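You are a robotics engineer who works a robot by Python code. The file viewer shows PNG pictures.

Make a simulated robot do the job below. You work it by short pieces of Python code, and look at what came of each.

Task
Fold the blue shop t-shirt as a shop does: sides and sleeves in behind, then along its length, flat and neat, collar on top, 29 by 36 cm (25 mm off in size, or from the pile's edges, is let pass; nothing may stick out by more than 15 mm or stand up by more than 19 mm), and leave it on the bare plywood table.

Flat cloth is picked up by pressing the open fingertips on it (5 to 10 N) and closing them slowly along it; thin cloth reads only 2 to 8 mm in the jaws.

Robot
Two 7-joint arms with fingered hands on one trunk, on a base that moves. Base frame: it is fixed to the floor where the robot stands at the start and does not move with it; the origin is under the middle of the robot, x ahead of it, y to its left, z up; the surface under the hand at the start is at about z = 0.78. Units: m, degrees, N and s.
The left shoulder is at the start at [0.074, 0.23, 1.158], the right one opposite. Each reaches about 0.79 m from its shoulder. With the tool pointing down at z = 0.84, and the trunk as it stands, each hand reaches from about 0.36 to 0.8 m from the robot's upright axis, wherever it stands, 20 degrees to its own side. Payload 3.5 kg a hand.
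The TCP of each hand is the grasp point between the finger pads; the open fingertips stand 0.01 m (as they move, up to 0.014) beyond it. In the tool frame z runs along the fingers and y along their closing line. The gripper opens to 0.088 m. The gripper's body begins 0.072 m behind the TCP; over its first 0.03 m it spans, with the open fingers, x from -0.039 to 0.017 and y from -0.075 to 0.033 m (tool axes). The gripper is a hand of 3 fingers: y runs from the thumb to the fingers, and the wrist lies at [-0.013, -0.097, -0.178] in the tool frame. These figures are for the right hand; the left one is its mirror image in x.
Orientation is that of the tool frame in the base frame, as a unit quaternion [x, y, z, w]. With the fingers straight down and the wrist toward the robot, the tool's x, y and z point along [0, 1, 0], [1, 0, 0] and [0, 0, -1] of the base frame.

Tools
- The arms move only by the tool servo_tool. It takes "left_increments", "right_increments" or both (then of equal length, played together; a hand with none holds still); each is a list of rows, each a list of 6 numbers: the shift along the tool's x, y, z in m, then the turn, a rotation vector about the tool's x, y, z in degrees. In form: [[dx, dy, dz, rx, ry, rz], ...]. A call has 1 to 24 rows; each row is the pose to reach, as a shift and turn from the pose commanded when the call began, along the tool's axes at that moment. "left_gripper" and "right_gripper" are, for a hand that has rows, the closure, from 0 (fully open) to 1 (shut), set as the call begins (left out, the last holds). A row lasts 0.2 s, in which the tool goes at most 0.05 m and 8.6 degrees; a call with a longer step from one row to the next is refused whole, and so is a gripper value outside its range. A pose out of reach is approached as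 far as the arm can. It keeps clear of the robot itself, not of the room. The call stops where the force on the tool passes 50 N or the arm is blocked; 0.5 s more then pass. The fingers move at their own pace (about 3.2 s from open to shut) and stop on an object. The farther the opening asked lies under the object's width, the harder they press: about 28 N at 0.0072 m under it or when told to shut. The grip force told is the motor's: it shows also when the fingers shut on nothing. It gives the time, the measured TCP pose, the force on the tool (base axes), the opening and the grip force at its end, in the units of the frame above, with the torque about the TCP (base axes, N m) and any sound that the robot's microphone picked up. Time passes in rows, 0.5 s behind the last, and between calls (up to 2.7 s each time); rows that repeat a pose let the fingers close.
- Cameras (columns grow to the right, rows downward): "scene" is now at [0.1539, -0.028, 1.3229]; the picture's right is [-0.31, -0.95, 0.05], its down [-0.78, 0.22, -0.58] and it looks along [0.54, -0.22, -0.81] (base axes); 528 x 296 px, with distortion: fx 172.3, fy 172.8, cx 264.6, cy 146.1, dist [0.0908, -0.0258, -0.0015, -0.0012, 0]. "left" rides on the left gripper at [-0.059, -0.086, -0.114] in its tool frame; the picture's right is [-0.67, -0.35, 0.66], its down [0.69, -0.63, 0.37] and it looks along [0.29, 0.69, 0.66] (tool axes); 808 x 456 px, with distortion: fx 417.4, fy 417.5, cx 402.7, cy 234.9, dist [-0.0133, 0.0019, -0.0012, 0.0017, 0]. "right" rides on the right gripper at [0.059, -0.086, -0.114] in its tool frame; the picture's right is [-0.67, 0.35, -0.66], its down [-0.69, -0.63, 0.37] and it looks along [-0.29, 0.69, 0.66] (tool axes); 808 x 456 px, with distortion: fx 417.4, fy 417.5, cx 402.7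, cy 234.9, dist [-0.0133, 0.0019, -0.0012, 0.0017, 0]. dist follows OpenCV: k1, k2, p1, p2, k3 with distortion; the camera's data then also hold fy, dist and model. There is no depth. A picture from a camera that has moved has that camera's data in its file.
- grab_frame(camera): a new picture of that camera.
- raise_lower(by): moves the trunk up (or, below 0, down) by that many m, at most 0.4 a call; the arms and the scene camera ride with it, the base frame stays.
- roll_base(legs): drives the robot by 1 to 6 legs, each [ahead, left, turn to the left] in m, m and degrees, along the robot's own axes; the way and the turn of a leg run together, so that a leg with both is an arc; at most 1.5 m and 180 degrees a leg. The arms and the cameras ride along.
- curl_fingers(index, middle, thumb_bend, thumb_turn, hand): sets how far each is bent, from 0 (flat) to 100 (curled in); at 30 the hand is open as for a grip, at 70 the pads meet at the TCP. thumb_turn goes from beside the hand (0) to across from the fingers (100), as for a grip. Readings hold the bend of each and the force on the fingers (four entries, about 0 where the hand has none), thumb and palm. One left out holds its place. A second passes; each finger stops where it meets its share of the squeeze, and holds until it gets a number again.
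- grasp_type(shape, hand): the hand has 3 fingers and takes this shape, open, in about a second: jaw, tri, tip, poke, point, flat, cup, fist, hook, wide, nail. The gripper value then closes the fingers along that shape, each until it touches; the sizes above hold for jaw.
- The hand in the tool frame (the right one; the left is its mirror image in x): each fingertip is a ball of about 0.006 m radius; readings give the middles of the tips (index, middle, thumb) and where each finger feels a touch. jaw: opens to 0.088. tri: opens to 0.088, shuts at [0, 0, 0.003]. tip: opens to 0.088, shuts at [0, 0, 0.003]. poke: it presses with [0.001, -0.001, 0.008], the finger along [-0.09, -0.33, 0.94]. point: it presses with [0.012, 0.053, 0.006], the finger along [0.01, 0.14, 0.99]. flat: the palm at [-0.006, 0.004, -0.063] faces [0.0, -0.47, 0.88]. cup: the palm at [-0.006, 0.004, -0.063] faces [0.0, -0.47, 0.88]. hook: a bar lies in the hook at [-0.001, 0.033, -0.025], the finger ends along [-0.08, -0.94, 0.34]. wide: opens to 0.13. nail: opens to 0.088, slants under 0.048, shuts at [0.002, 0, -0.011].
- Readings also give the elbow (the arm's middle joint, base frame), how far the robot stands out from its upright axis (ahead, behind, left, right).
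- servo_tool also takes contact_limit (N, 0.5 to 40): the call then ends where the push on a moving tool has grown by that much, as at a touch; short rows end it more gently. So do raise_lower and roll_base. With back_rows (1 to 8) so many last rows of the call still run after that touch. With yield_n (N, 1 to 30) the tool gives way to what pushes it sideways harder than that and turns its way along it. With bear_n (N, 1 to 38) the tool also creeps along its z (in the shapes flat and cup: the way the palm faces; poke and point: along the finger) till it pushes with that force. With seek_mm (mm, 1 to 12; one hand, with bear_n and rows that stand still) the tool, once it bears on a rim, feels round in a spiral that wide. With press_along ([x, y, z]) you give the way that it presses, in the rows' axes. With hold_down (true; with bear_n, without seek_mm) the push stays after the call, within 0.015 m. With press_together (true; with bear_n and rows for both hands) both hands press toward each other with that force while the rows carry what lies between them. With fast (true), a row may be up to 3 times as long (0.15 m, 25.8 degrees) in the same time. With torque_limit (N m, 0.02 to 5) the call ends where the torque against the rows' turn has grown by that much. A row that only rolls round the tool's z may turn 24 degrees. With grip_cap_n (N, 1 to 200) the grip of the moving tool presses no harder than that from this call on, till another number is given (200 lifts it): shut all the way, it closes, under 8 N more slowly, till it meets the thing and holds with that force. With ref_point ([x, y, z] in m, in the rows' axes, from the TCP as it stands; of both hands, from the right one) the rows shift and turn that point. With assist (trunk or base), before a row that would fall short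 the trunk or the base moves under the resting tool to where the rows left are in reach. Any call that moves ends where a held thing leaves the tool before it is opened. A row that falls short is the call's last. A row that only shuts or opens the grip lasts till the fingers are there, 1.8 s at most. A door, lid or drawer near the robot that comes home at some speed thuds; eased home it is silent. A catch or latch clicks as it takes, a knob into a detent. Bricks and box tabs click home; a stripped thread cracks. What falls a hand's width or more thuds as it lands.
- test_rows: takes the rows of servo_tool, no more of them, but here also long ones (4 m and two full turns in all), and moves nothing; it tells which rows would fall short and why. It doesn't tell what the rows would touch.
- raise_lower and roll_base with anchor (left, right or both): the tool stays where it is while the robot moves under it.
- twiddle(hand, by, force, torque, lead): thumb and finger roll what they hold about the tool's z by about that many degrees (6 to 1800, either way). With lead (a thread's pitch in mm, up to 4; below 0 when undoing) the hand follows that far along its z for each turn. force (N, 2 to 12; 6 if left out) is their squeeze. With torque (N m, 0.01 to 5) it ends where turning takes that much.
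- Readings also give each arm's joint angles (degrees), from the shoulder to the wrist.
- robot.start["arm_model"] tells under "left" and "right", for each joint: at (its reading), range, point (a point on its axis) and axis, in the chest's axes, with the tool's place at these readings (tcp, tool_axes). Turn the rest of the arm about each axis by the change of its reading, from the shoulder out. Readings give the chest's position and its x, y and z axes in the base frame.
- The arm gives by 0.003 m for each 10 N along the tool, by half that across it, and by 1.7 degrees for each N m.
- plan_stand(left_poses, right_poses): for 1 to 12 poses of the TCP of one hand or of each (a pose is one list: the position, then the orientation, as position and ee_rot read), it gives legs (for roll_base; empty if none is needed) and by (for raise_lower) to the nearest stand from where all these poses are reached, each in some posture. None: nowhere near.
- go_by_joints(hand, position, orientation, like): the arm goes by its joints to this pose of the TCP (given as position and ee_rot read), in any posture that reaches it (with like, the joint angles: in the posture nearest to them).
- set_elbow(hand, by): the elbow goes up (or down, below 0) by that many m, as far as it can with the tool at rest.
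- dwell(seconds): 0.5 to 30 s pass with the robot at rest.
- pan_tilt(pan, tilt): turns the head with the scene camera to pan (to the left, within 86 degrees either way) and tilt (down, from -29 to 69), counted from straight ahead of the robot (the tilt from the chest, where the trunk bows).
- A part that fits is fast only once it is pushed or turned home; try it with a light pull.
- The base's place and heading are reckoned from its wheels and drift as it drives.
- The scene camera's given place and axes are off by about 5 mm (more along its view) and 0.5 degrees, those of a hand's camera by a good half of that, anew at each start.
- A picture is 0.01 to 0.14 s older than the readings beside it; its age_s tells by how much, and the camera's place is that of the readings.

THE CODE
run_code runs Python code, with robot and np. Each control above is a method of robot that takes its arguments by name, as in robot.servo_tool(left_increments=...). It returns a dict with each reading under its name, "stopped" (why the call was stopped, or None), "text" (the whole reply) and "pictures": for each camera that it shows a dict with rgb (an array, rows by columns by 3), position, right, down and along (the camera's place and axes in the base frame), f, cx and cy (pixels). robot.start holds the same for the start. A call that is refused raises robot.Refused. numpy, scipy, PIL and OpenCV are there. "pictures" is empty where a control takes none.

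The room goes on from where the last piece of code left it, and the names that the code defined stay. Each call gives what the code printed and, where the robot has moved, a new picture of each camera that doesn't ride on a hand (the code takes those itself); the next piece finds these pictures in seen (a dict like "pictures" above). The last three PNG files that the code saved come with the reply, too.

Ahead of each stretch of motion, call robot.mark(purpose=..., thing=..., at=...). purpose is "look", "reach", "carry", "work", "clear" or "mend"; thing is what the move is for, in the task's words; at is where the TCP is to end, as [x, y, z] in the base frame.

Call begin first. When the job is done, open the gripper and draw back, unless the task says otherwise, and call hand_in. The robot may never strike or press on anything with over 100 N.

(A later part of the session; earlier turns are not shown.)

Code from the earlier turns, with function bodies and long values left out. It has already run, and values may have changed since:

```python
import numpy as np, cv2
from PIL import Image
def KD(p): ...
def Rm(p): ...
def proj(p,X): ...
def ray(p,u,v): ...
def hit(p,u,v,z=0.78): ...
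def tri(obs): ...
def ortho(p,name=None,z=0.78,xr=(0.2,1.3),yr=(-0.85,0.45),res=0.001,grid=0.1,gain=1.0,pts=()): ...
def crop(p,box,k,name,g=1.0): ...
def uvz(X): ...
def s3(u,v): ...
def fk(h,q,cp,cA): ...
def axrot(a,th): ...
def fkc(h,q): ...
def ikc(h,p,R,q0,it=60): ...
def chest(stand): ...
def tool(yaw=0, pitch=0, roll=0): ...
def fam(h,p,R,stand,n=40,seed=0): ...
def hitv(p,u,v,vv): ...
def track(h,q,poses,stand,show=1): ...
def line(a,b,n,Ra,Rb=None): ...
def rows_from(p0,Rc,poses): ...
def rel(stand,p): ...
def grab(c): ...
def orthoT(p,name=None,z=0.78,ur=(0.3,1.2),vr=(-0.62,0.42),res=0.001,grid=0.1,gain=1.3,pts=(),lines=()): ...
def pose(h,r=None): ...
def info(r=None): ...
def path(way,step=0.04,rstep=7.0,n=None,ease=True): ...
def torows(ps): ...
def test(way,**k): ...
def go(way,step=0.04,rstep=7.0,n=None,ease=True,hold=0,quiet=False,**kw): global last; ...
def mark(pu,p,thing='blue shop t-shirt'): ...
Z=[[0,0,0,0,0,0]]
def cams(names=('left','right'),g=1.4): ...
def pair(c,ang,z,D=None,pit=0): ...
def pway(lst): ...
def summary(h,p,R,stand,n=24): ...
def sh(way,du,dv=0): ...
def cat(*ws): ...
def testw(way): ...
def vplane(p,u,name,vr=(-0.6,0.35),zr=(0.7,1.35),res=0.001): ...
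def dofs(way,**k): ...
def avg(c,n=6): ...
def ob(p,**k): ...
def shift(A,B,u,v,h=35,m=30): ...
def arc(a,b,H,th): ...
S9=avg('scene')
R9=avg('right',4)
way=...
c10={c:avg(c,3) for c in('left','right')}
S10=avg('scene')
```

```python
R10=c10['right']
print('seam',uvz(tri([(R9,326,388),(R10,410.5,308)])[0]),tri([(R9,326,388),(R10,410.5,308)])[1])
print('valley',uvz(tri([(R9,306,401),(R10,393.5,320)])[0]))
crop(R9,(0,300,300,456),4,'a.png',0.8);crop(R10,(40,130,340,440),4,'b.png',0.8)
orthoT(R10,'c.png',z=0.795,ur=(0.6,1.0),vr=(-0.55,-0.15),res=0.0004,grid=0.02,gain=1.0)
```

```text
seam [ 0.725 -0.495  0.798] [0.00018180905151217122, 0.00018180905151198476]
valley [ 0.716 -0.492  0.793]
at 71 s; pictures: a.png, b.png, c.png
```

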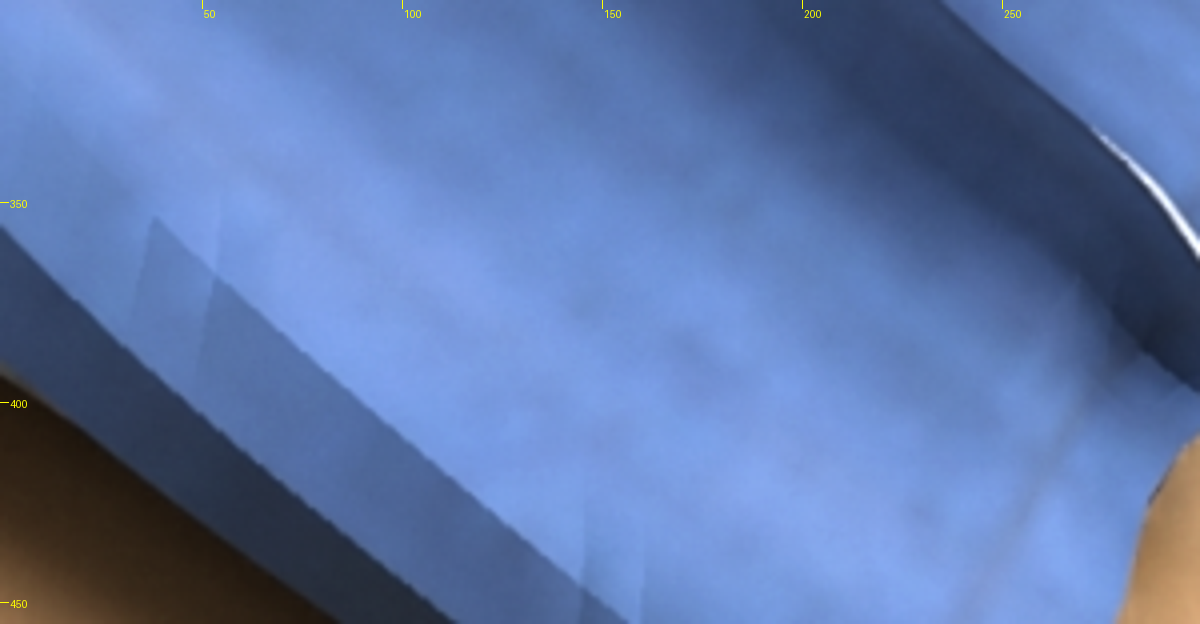

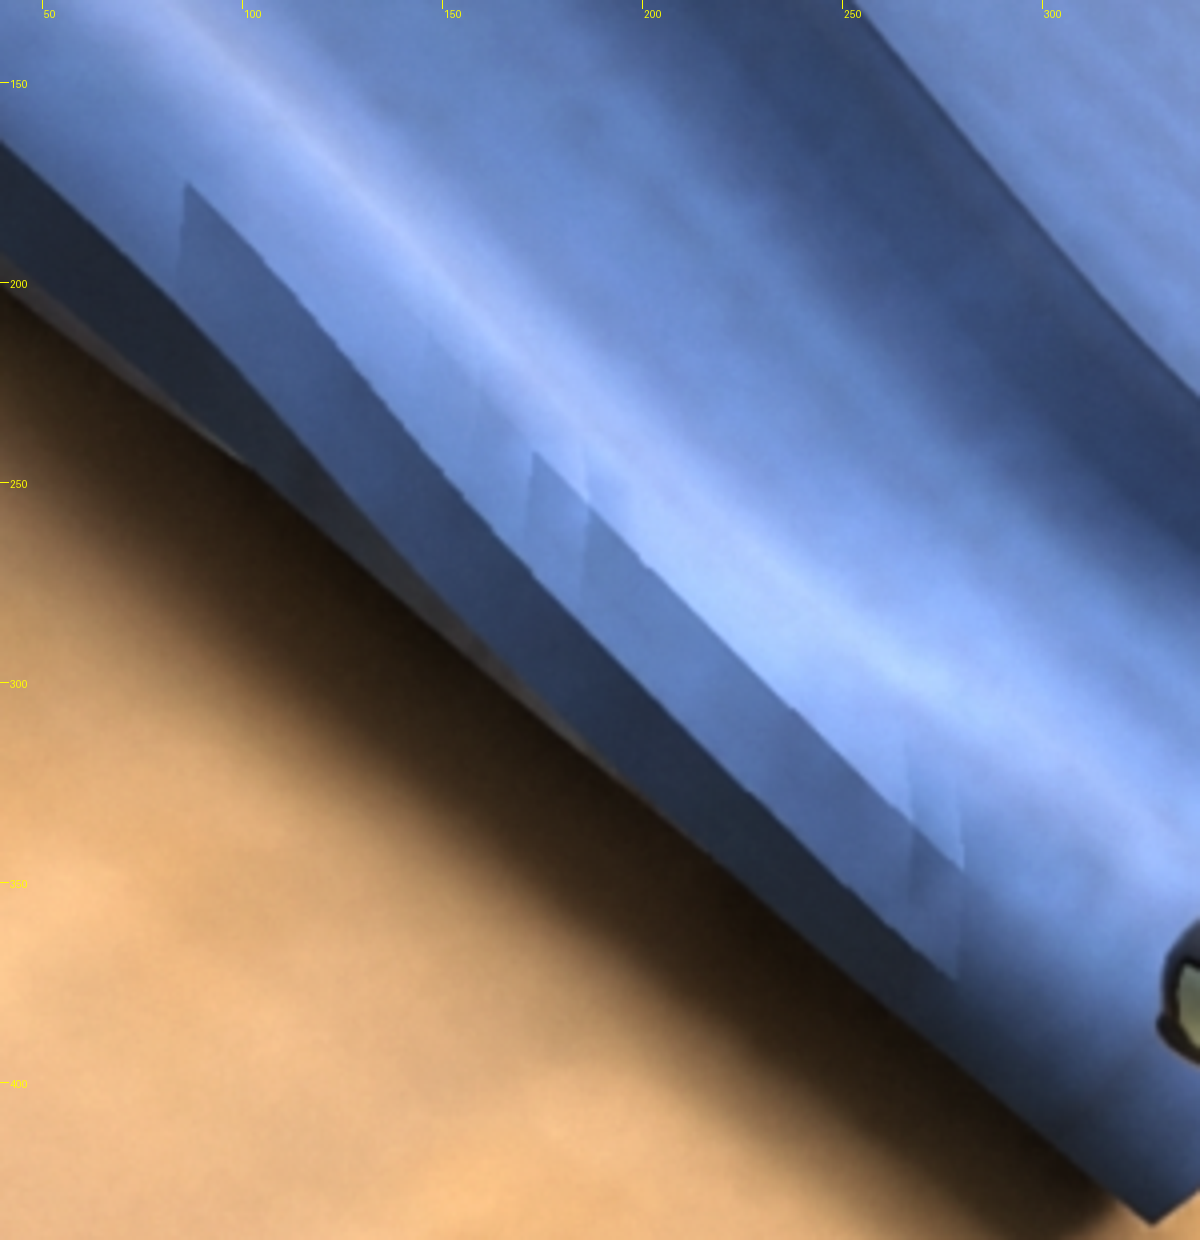

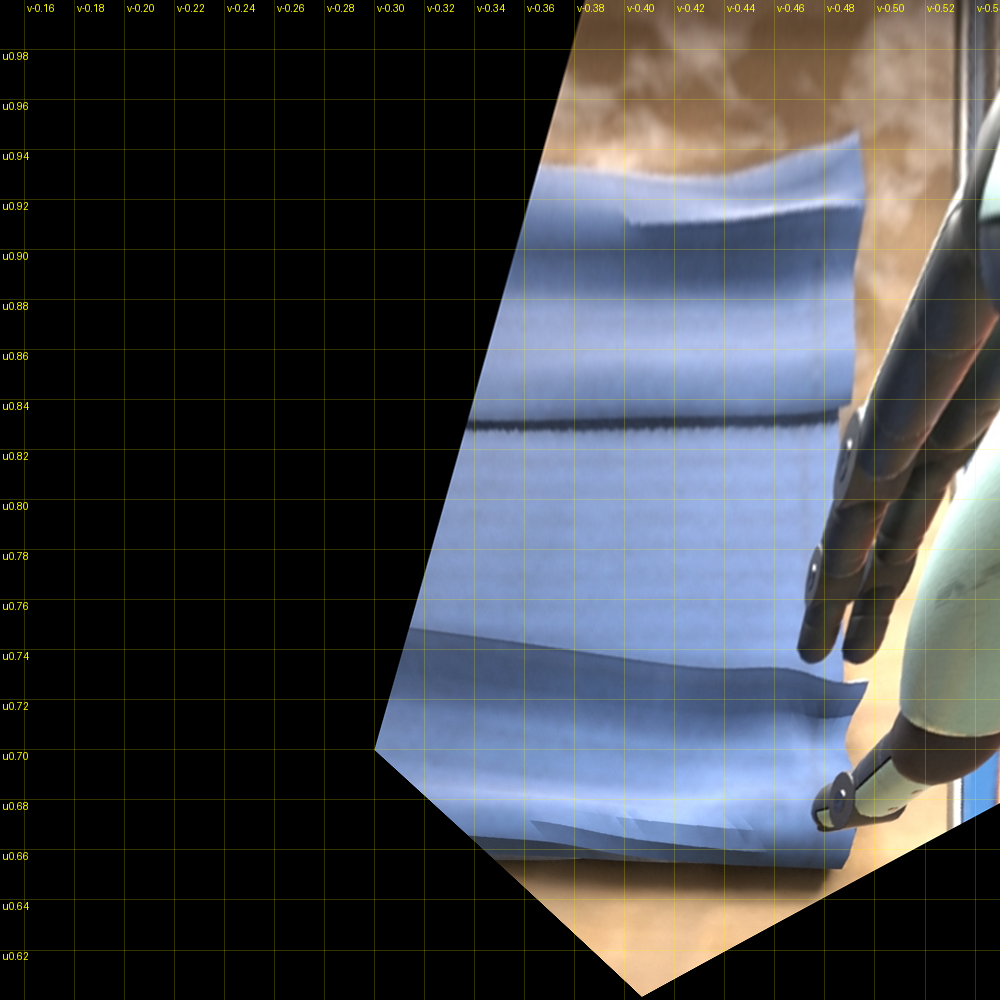

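```python
X,e=tri([(R9,38,354),(R10,86,175)]);print('facet',uvz(X),e)
mark('work',(0.694,-0.467,0.795),'side fold of the t-shirt')
dofs({'right':[((0.690,-0.467,0.812),tool()),((0.694,-0.467,0.799),tool())]},step=0.015)
last=robot.servo_tool(right_increments=Z*7,bear_n=7);info()
Ra=grab('right');Image.fromarray(Ra['rgb']).resize((1616,912),Image.BICUBIC).save('a.png')
```

```text
facet [ 0.659 -0.387  0.841] [0.014428370321571429, 0.014428370321571323]
t 71.8 stopped None base [ 0.092 -0.303] -0.4 chest z 1.1314
left [0.6965 0.049  0.8721] ypr [0.  0.1 0.1] F [ 0.9 -0.5 -0.4] w 0.0396 gf 0.2 [0.0, 0.0, 0.0, 0.0, 0.0, 0.0] el [0.355 0.174 1.163] q [ 82.  78. -90.  93.  76. -44.  63.]
right [ 0.6936 -0.4674  0.7991] ypr [ 0.  -0.2 -0. ] F [ 0.5 -0.2  1.2] w 0.0396 gf 0.0 [0.0, 0.1, 0.0, 0.0, 0.0, 0.1] el [ 0.455 -0.645  1.171] q [ 100.   46. -119.   90. -144.   45.  -93.]
t 73.7 stopped None base [ 0.092 -0.303] -0.4 chest z 1.1315
left [0.6963 0.0493 0.8721] ypr [0.  0.1 0.1] F [ 1.  -0.7 -0.6] w 0.0396 gf 0.0 [0.1, 0.1, 0.0, 0.0, 0.0, 0.0] el [0.356 0.173 1.162] q [ 82.  78. -90.  93.  76. -44.  63.]
right [ 0.6942 -0.4673  0.7934] ypr [ 0. -0.  0.] F [-0.3  0.   5.9] w 0.0392 gf 0.0 [0.1, 0.0, 0.0, 0.1, 0.0, 0.0] el [ 0.455 -0.644  1.165] q [  99.   45. -119.   89. -145.   44.  -92.]
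at 74 s; pictures: scene, a.png
```

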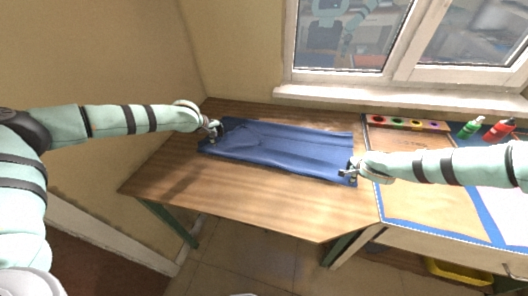

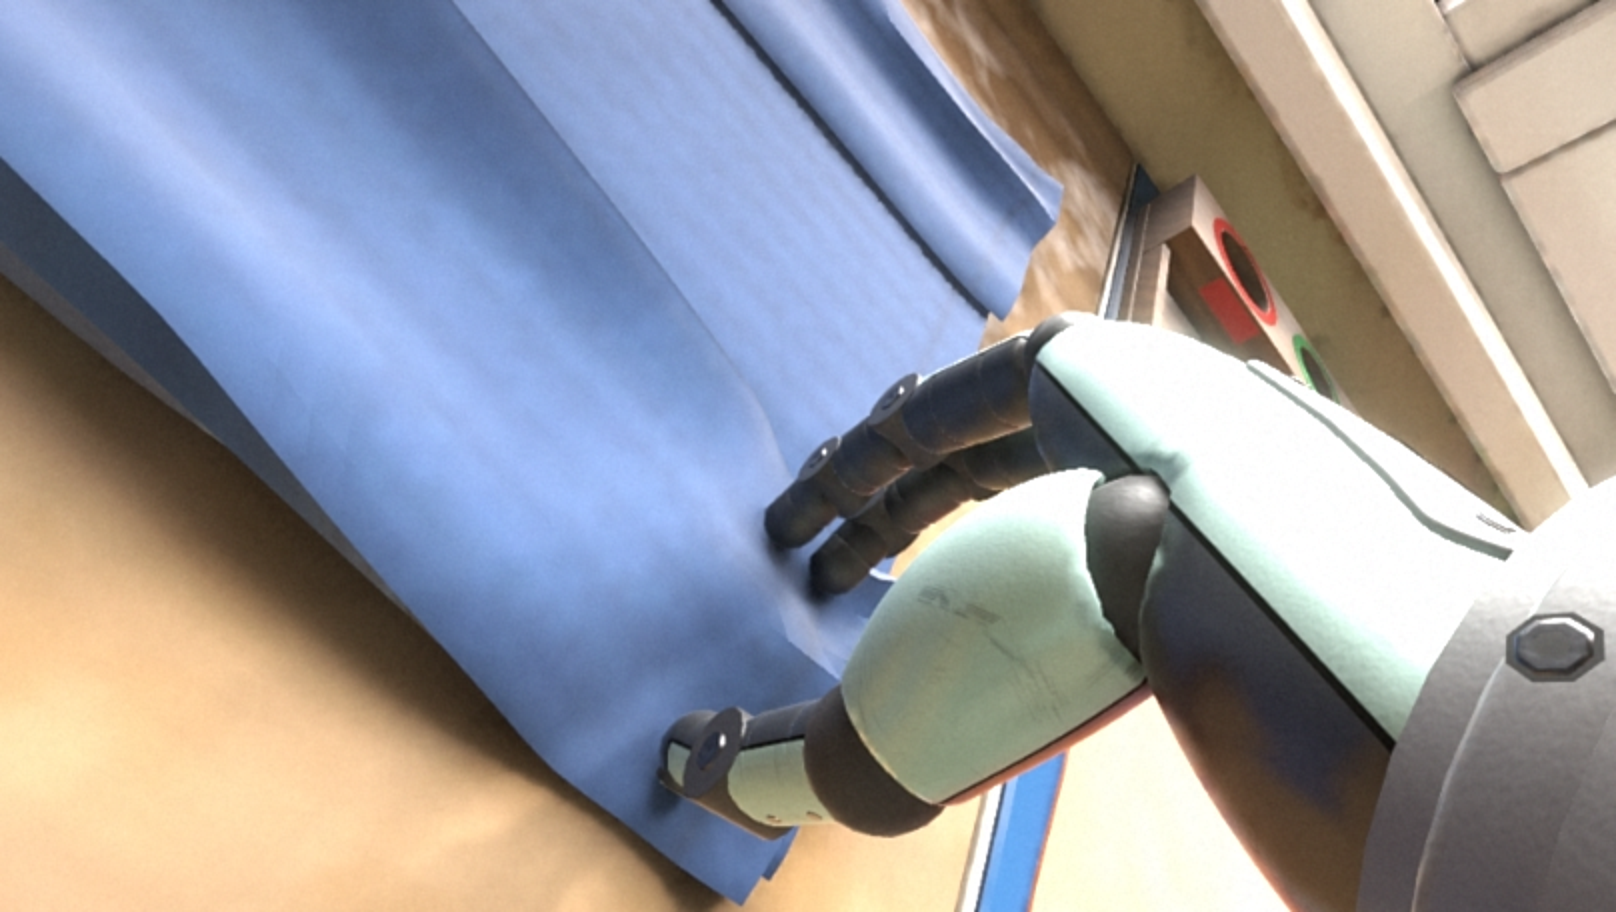

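```python
mark('clear',(0.685,-0.467,0.835),'side fold of the t-shirt')
dofs({'right':[((0.694,-0.467,0.812),tool()),((0.685,-0.467,0.835),tool())]},step=0.02)
R11=avg('right',3);Image.fromarray((255*(R11['rgb']/255.)**(1/1.3)).astype(np.uint8)).resize((1616,912),Image.BICUBIC).save('a.png')
orthoT(R11,'c.png',z=0.795,ur=(0.6,1.0),vr=(-0.55,-0.15),res=0.0004,grid=0.02,gain=1.0)
```

```text
t 75.1 stopped None base [ 0.092 -0.303] -0.4 chest z 1.1314
left [0.6965 0.049  0.8721] ypr [0.  0.1 0.1] F [ 1.  -0.7 -0.7] w 0.0396 gf 0.0 [0.1, 0.1, 0.1, 0.0, 0.0, 0.1] el [0.355 0.174 1.163] q [ 82.  78. -90.  93.  76. -44.  63.]
right [ 0.6849 -0.4672  0.8334] ypr [ 0.  -0.2 -0. ] F [ 0.9  0.3 -0.2] w 0.0396 gf 0.1 [0.0, 0.0, 0.1, 0.0, 0.0, 0.0] el [ 0.447 -0.654  1.198] q [ 105.   49. -119.   96. -142.   47.  -94.]
at 75 s; pictures: scene, a.png, c.png
```

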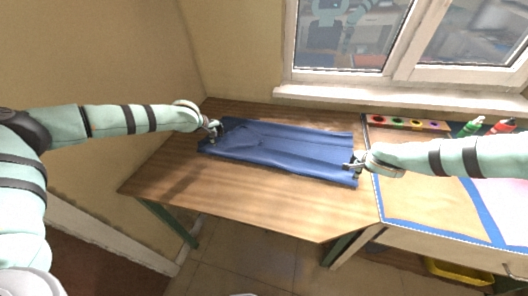

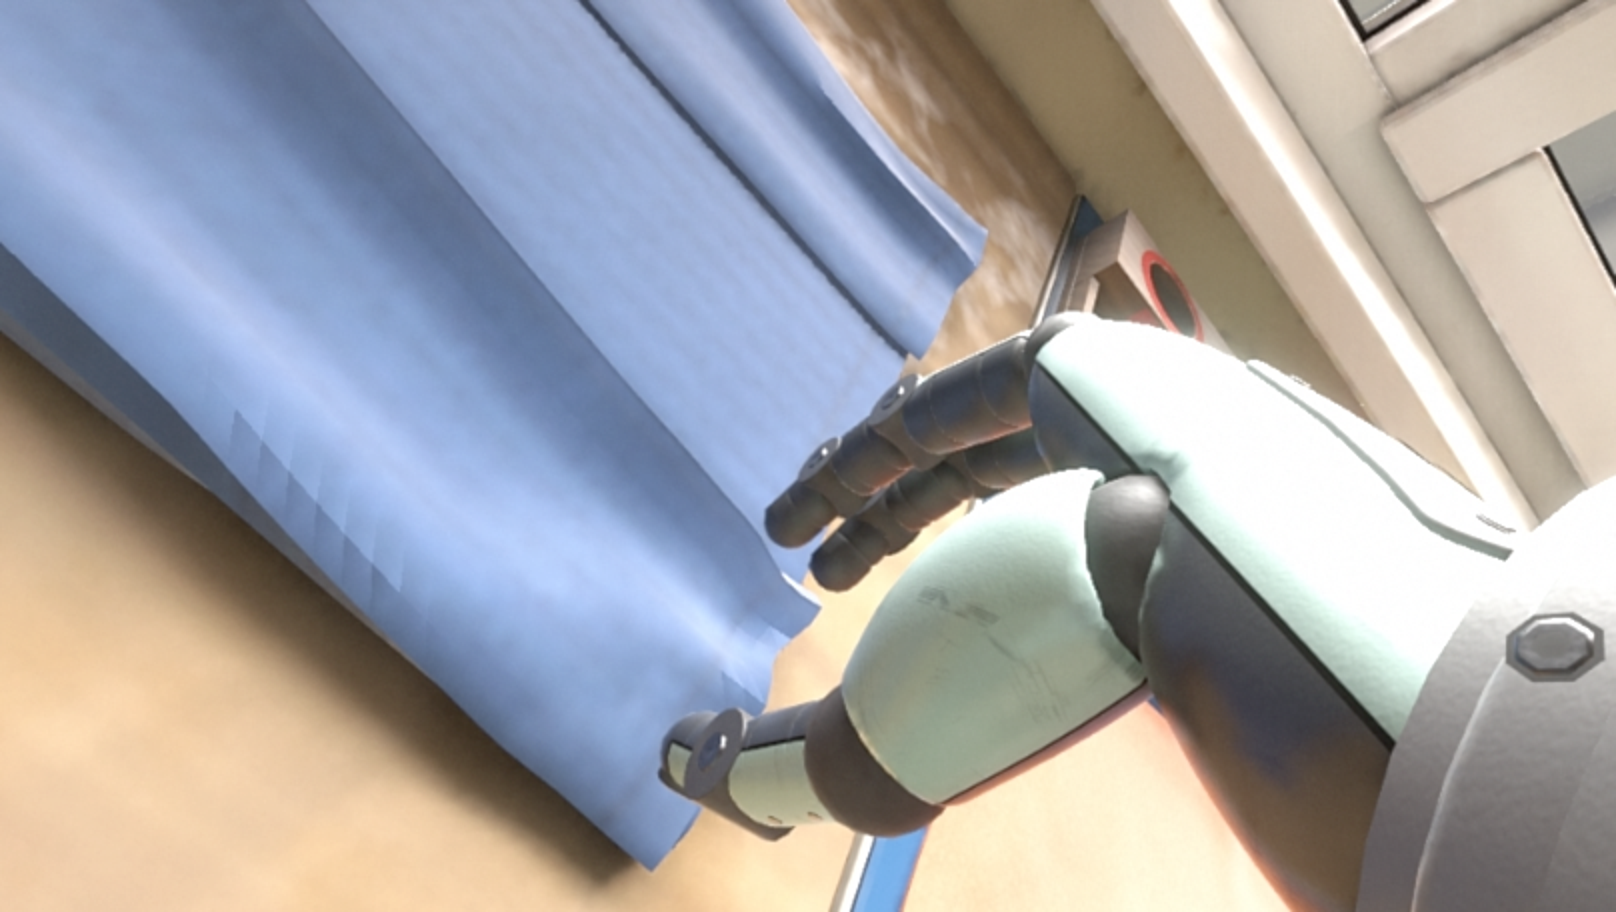

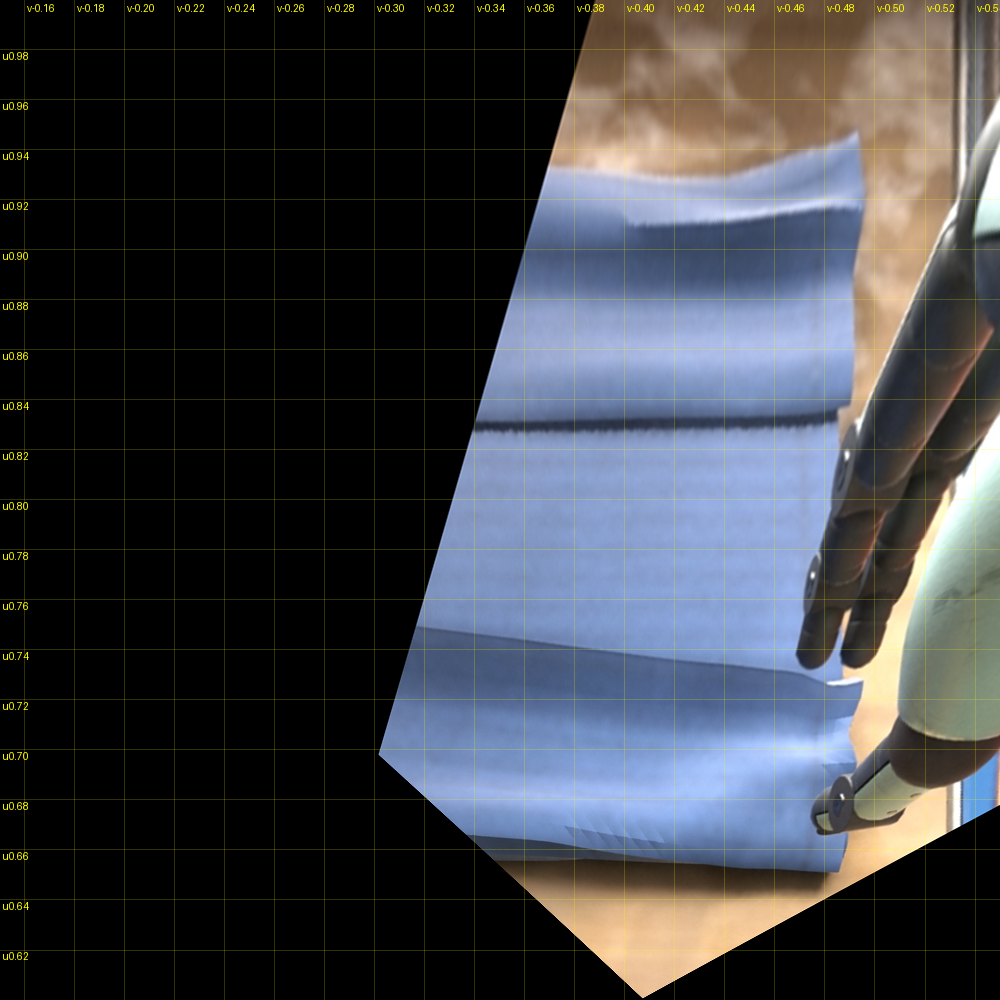

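```python
orthoT(c10['left'],'a.png',z=0.79,ur=(0.62,1.0),vr=(-0.17,0.23),res=0.0004,grid=0.02,gain=1.6)
def bluemask(im): 
    im=im.astype(np.float32);return (im[...,2]-im[...,0])/(im.sum(-1)+30)
def edges(p,z,vs,ur=(0.55,1.08)):
    im=bluemask(orthoT(p,None,z=z,ur=ur,vr=(-0.62,0.42),gain=1));out=[]
    for v in vs:
        j=int(round((0.42-v)*1000));c=im[:,j-2:j+3].mean(1)>0.02;i=np.nonzero(c)[0]
        out.append((round(v,2),round(ur[1]-i.max()/1000,3),round(ur[1]-i.min()/1000,3)) if len(i) else (v,None,None))
    return out
S11=avg('scene')
for e in edges(S11,0.79,np.arange(0.15,-0.49,-0.04)): print(e)
print(edges(c10['left'],0.79,[0.08,0.04,0,-0.04,-0.08]));print(edges(R11,0.79,[-0.36,-0.4,-0.44]))
```

```text
(np.float64(0.15), np.float64(0.695), np.float64(0.953))
(np.float64(0.11), np.float64(0.69), np.float64(0.96))
(np.float64(0.07), np.float64(0.689), np.float64(0.958))
(np.float64(0.03), np.float64(0.686), np.float64(0.961))
(np.float64(-0.01), np.float64(0.684), np.float64(0.966))
(np.float64(-0.05), np.float64(0.684), np.float64(0.96))
(np.float64(-0.09), np.float64(0.682), np.float64(0.959))
(np.float64(-0.13), np.float64(0.68), np.float64(0.957))
(np.float64(-0.17), np.float64(0.678), np.float64(0.955))
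(np.float64(-0.21), np.float64(0.676), np.float64(0.955))
(np.float64(-0.25), np.float64(0.669), np.float64(0.954))
(np.float64(-0.29), np.float64(0.665), np.float64(0.953))
(np.float64(-0.33), np.float64(0.665), np.float64(0.95))
(np.float64(-0.37), np.float64(0.664), np.float64(0.948))
(np.float64(-0.41), np.float64(0.662), np.float64(0.945))
(np.float64(-0.45), np.float64(0.659), np.float64(0.95))
[(0.08, np.float64(0.676), np.float64(0.962)), (0.04, np.float64(0.675), np.float64(0.963)), (0, np.float64(0.672), np.float64(0.966)), (-0.04, np.float64(0.672), np.float64(0.966)), (-0.08, np.float64(0.678), np.float64(0.966))]
[(-0.36, np.float64(0.66), np.float64(0.925)), (-0.4, np.float64(0.66), np.float64(0.939)), (-0.44, np.float64(0.656), np.float64(0.939))]
at 75 s; pictures: a.png
```

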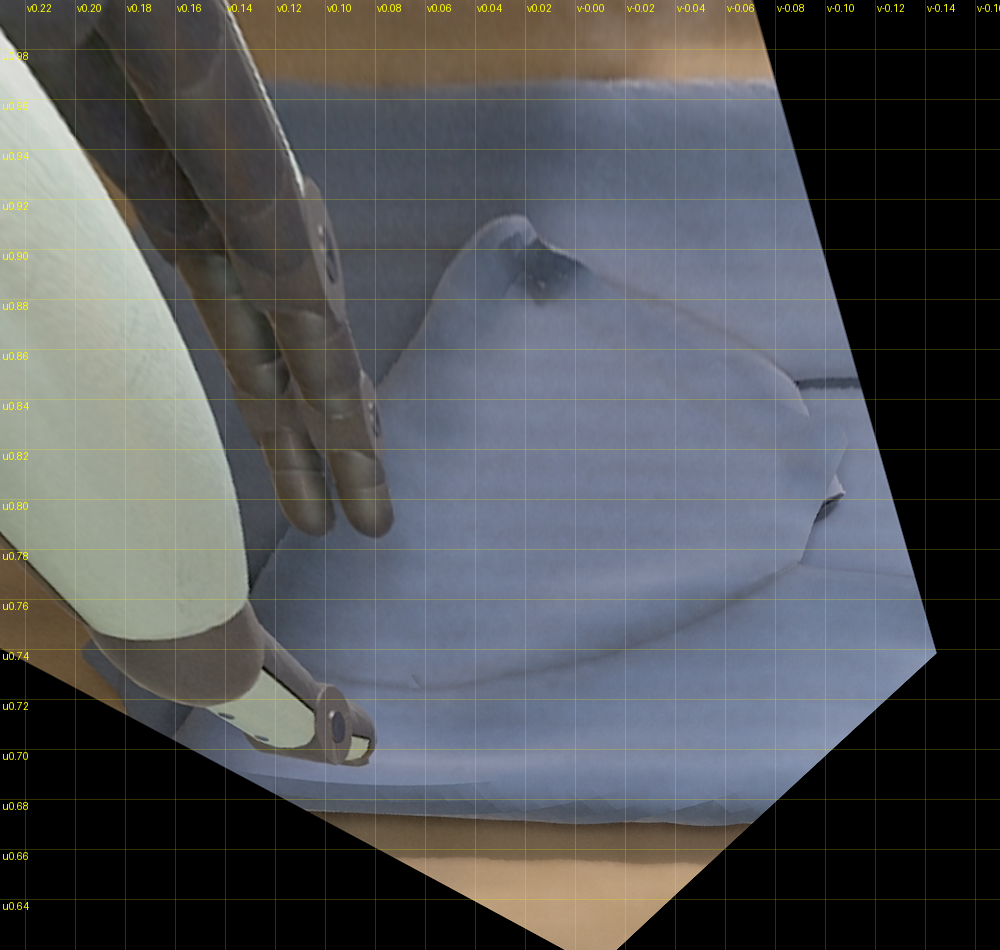

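```python
eB=lambda v: float(np.interp(v,[-0.48,-0.41,-0.33,-0.25,-0.17,-0.08,0,0.08,0.15],[0.651,0.655,0.657,0.661,0.668,0.670,0.672,0.676,0.682]))
def onB(v,z): return ((eB(v)+0.020,v,z),tool())
mark('reach',onB(-0.06,0.797)[0],'side fold of the t-shirt')
dofs({'left':[onB(-0.04,0.84),onB(-0.055,0.812),onB(-0.055,0.7975)],'right':[onB(-0.28,0.838),onB(-0.26,0.812),onB(-0.26,0.7975)]},step=0.03,left_gripper=0.85,right_gripper=0.85,quiet=True)
mark('work',onB(0.03,0.797)[0],'side fold of the t-shirt')
dofs({'left':[onB(0.03,0.797)],'right':[onB(-0.345,0.797)]},step=0.02)
c12=cams(g=1.2);S12=avg('scene');orthoT(S12,'c.png')
```

```text
t 79.4 stopped None base [ 0.092 -0.303] -0.4 chest z 1.1307
left [0.6941 0.0308 0.7959] ypr [ 0. -0.  0.] F [ 0.  -2.9  1.3] w 0.0136 gf 0.1 [0.0, 0.1, 0.1, 0.0, 0.0, 0.0] el [0.374 0.16  1.12 ] q [ 75.  71. -90.  89.  62. -40.  72.]
right [ 0.6768 -0.3453  0.7975] ypr [-0.1  0.2  0. ] F [0.5 0.7 1.1] w 0.0136 gf 0.1 [0.0, 0.1, 0.1, 0.1, 0.0, 0.0] el [ 0.475 -0.555  1.162] q [ 104.   28. -117.   85. -142.   55.  -89.]
at 80 s; pictures: scene, a.png, b.png, c.png
```

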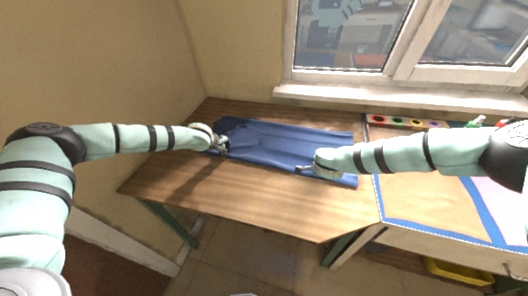

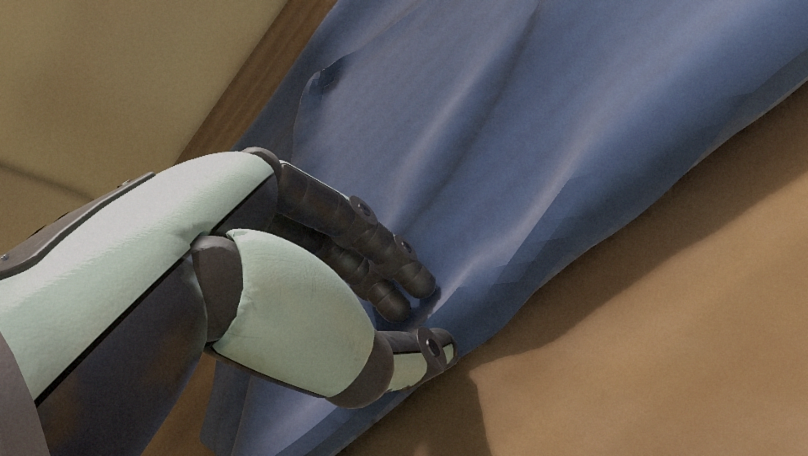

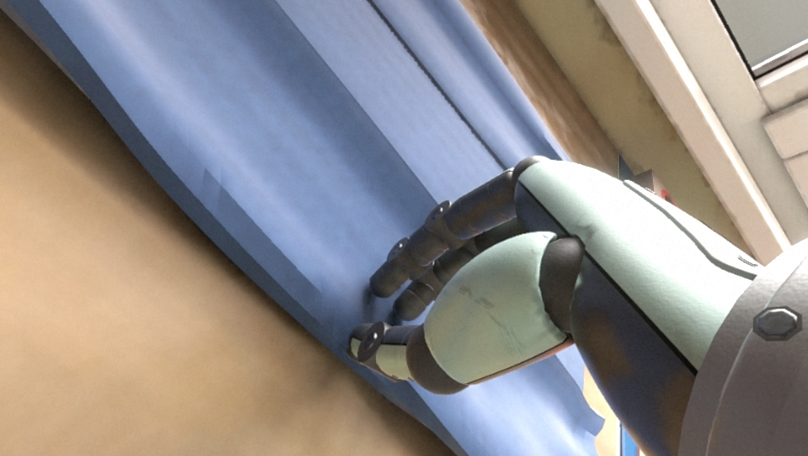

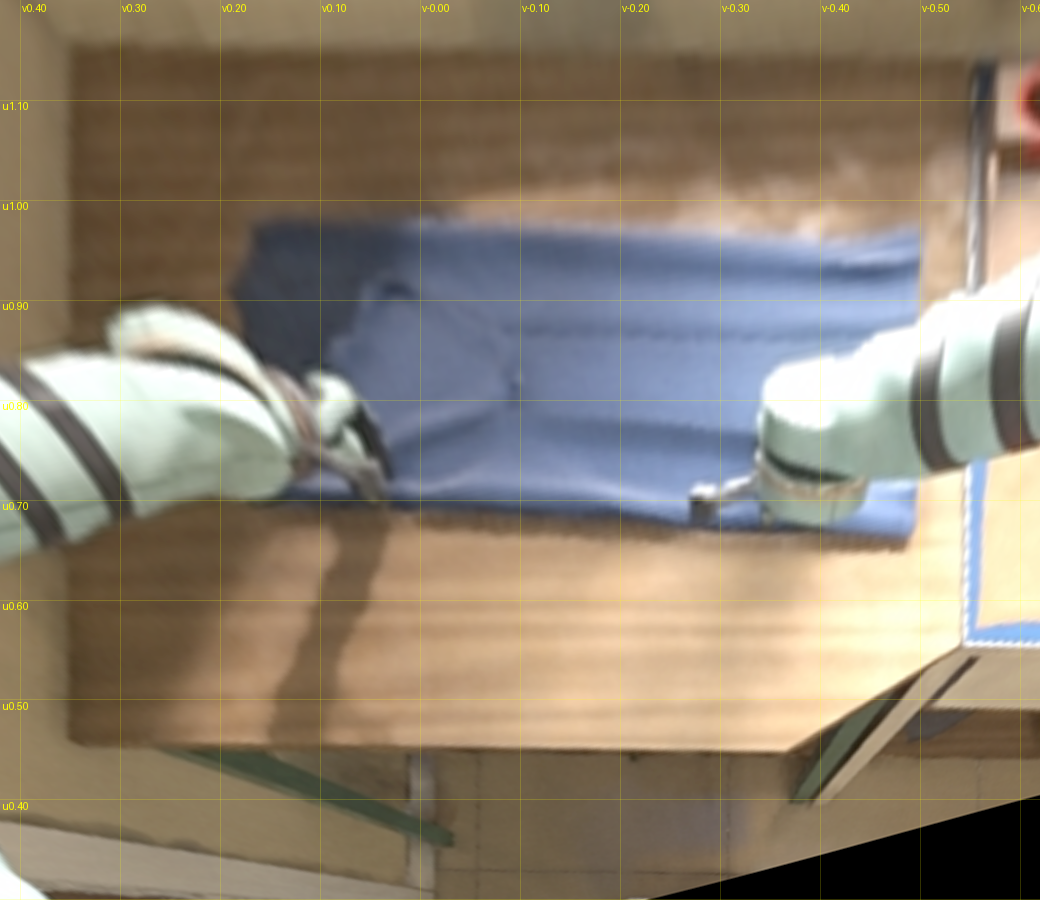

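```python
mark('work',onB(0.165,0.797)[0],'side fold of the t-shirt')
dofs({'left':[onB(0.10,0.796),onB(0.16,0.796),onB(0.178,0.81),((0.70,0.17,0.87),tool())],'right':[onB(-0.42,0.7955),onB(-0.485,0.7955),onB(-0.503,0.81),((0.68,-0.49,0.87),tool())]},step=0.022)
c13={c:avg(c,3) for c in('left','right')};S13=avg('scene')
for c,f in zip(c13,'ab'): Image.fromarray((255*(c13[c]['rgb']/255.)**(1/1.3)).astype(np.uint8)).resize((1616,912),Image.BICUBIC).save(f+'.png')
orthoT(S13,'c.png')
```

```text
t 82.8 stopped None base [ 0.092 -0.303] -0.4 chest z 1.1309
left [0.6996 0.1698 0.8694] ypr [ 0.  -0.1 -0.1] F [ 0.6 -0.5 -0.3] w 0.0136 gf 0.1 [0.1, 0.0, 0.0, 0.0, 0.0, 0.1] el [0.334 0.188 1.162] q [ 79.  82. -92.  76. 104. -34.  23.]
right [ 0.6817 -0.4903  0.8695] ypr [ 0.4 -0.   0. ] F [-0.7 -0.7  0.1] w 0.0136 gf 0.0 [0.1, 0.1, 0.0, 0.0, 0.0, 0.0] el [ 0.431 -0.672  1.23 ] q [ 111.   54. -122.  100. -138.   45.  -97.]
at 83 s; pictures: scene, a.png, b.png, c.png
```

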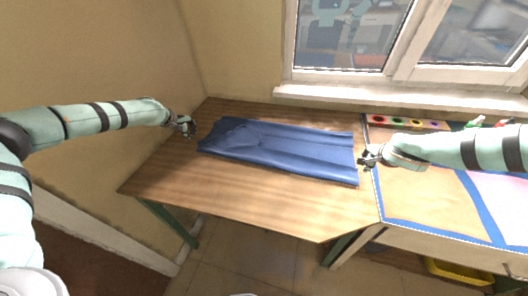

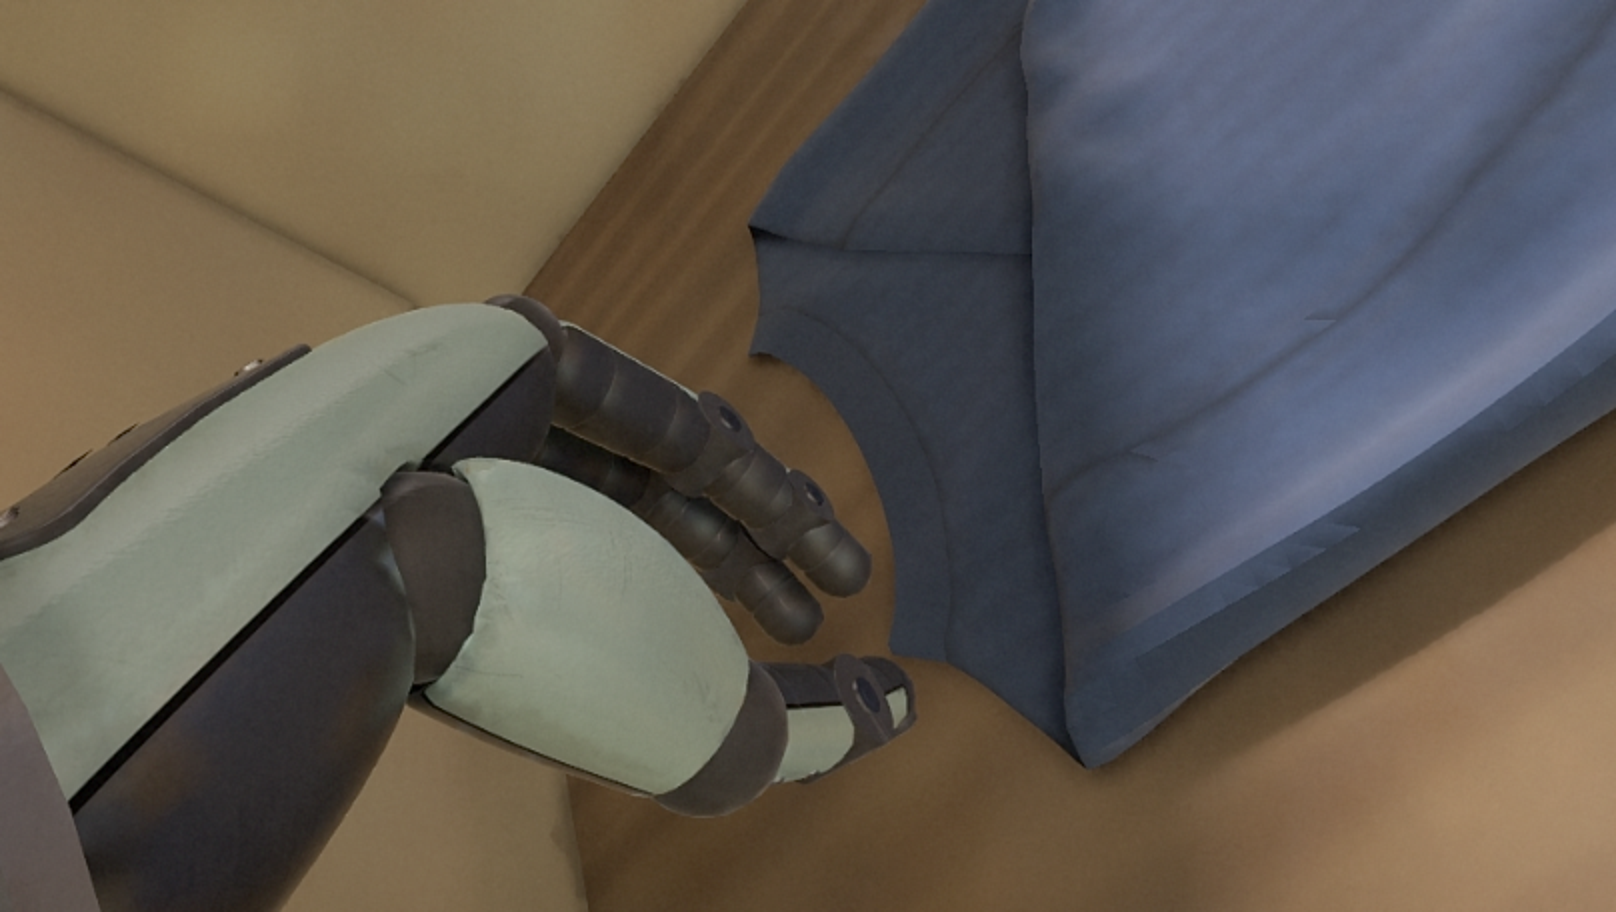

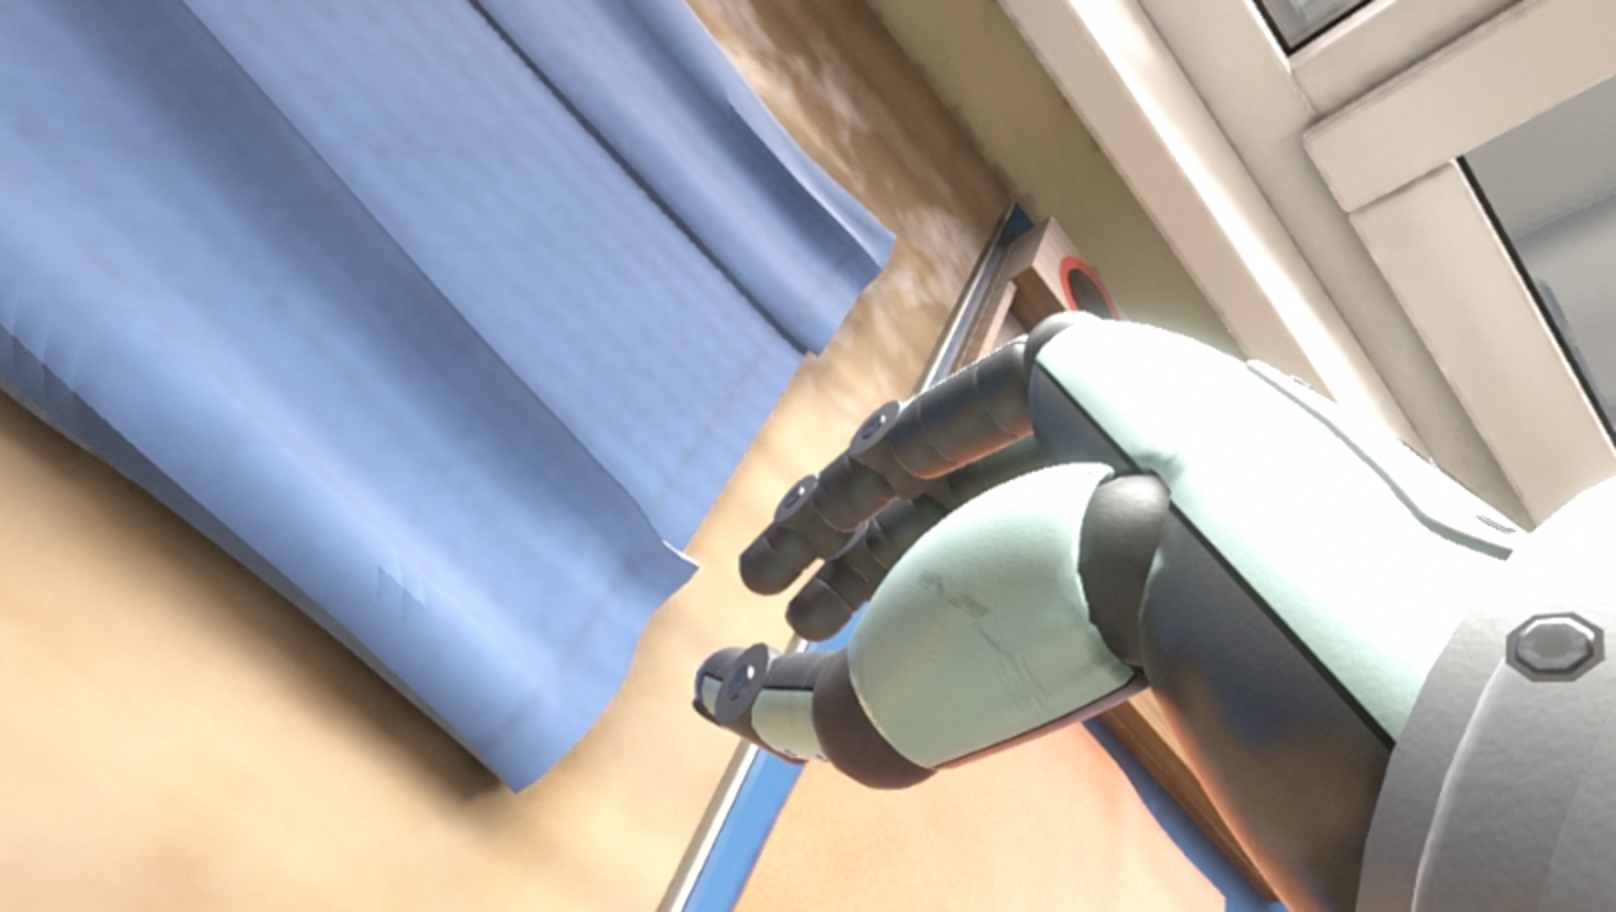

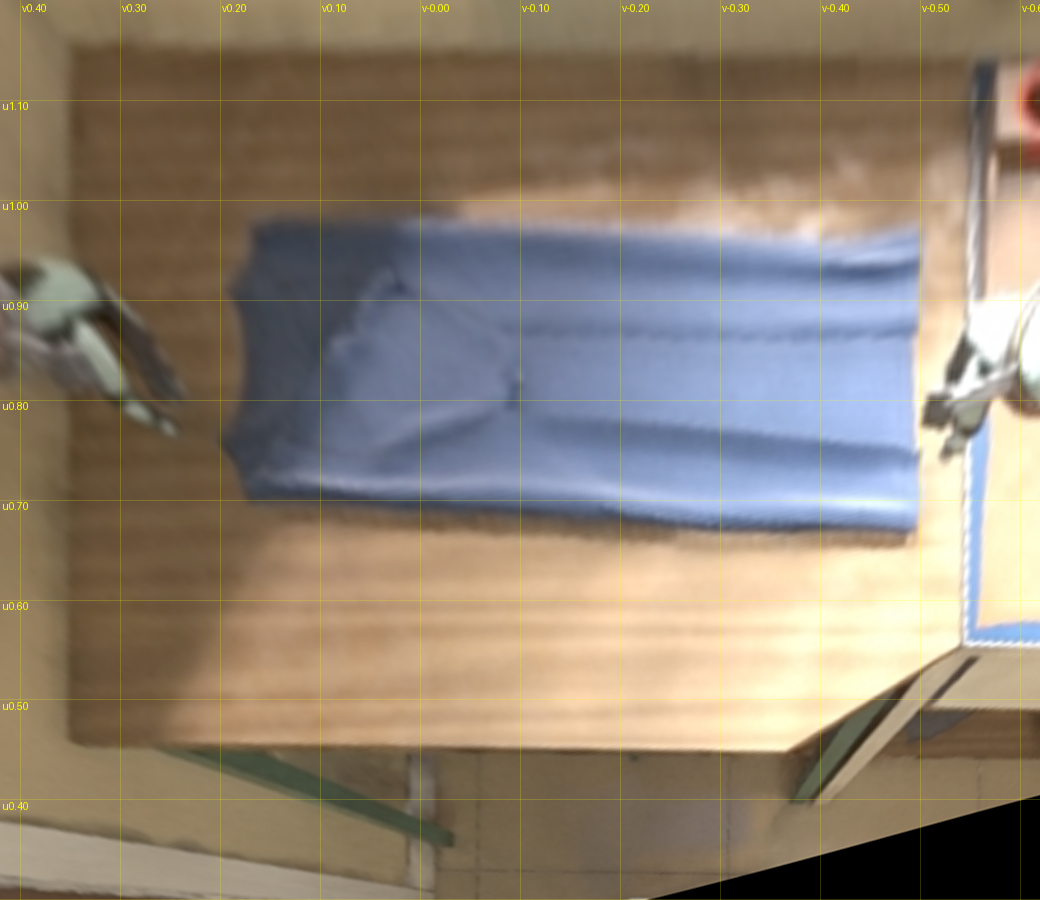

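```python
orthoT(c13['left'],'a.png',z=0.784,ur=(0.62,1.0),vr=(-0.1,0.26),res=0.0004,grid=0.02,gain=1.9)
orthoT(c13['right'],'b.png',z=0.786,ur=(0.62,1.0),vr=(-0.55,-0.25),res=0.0004,grid=0.02,gain=1.0)
R13=c13['right'];L13=c13['left']
print('corner',uvz(tri([(R13,260,396),(R11,326.5,435)])[0]))
print('seam',uvz(tri([(R13,349,284),(R11,410,302.5)])[0]))
X,e=tri([(L13,1305/2,320/2),(c10['left'],943/2,640/2)]);print('armhole mark',uvz(X),e)
X,e=tri([(L13,1128/2,457/2),(c10['left'],943/2,640/2)]);print('armhole mark',uvz(X),e)
```

```text
corner [ 0.66  -0.495  0.777]
seam [ 0.741 -0.502  0.782]
armhole mark [0.731 0.065 0.79 ] [0.0008122992625823152, 0.0008122992625825489]
armhole mark [0.817 0.118 0.652] [0.0036199999162732414, 0.003619999916273313]
at 83 s; pictures: a.png, b.png
```

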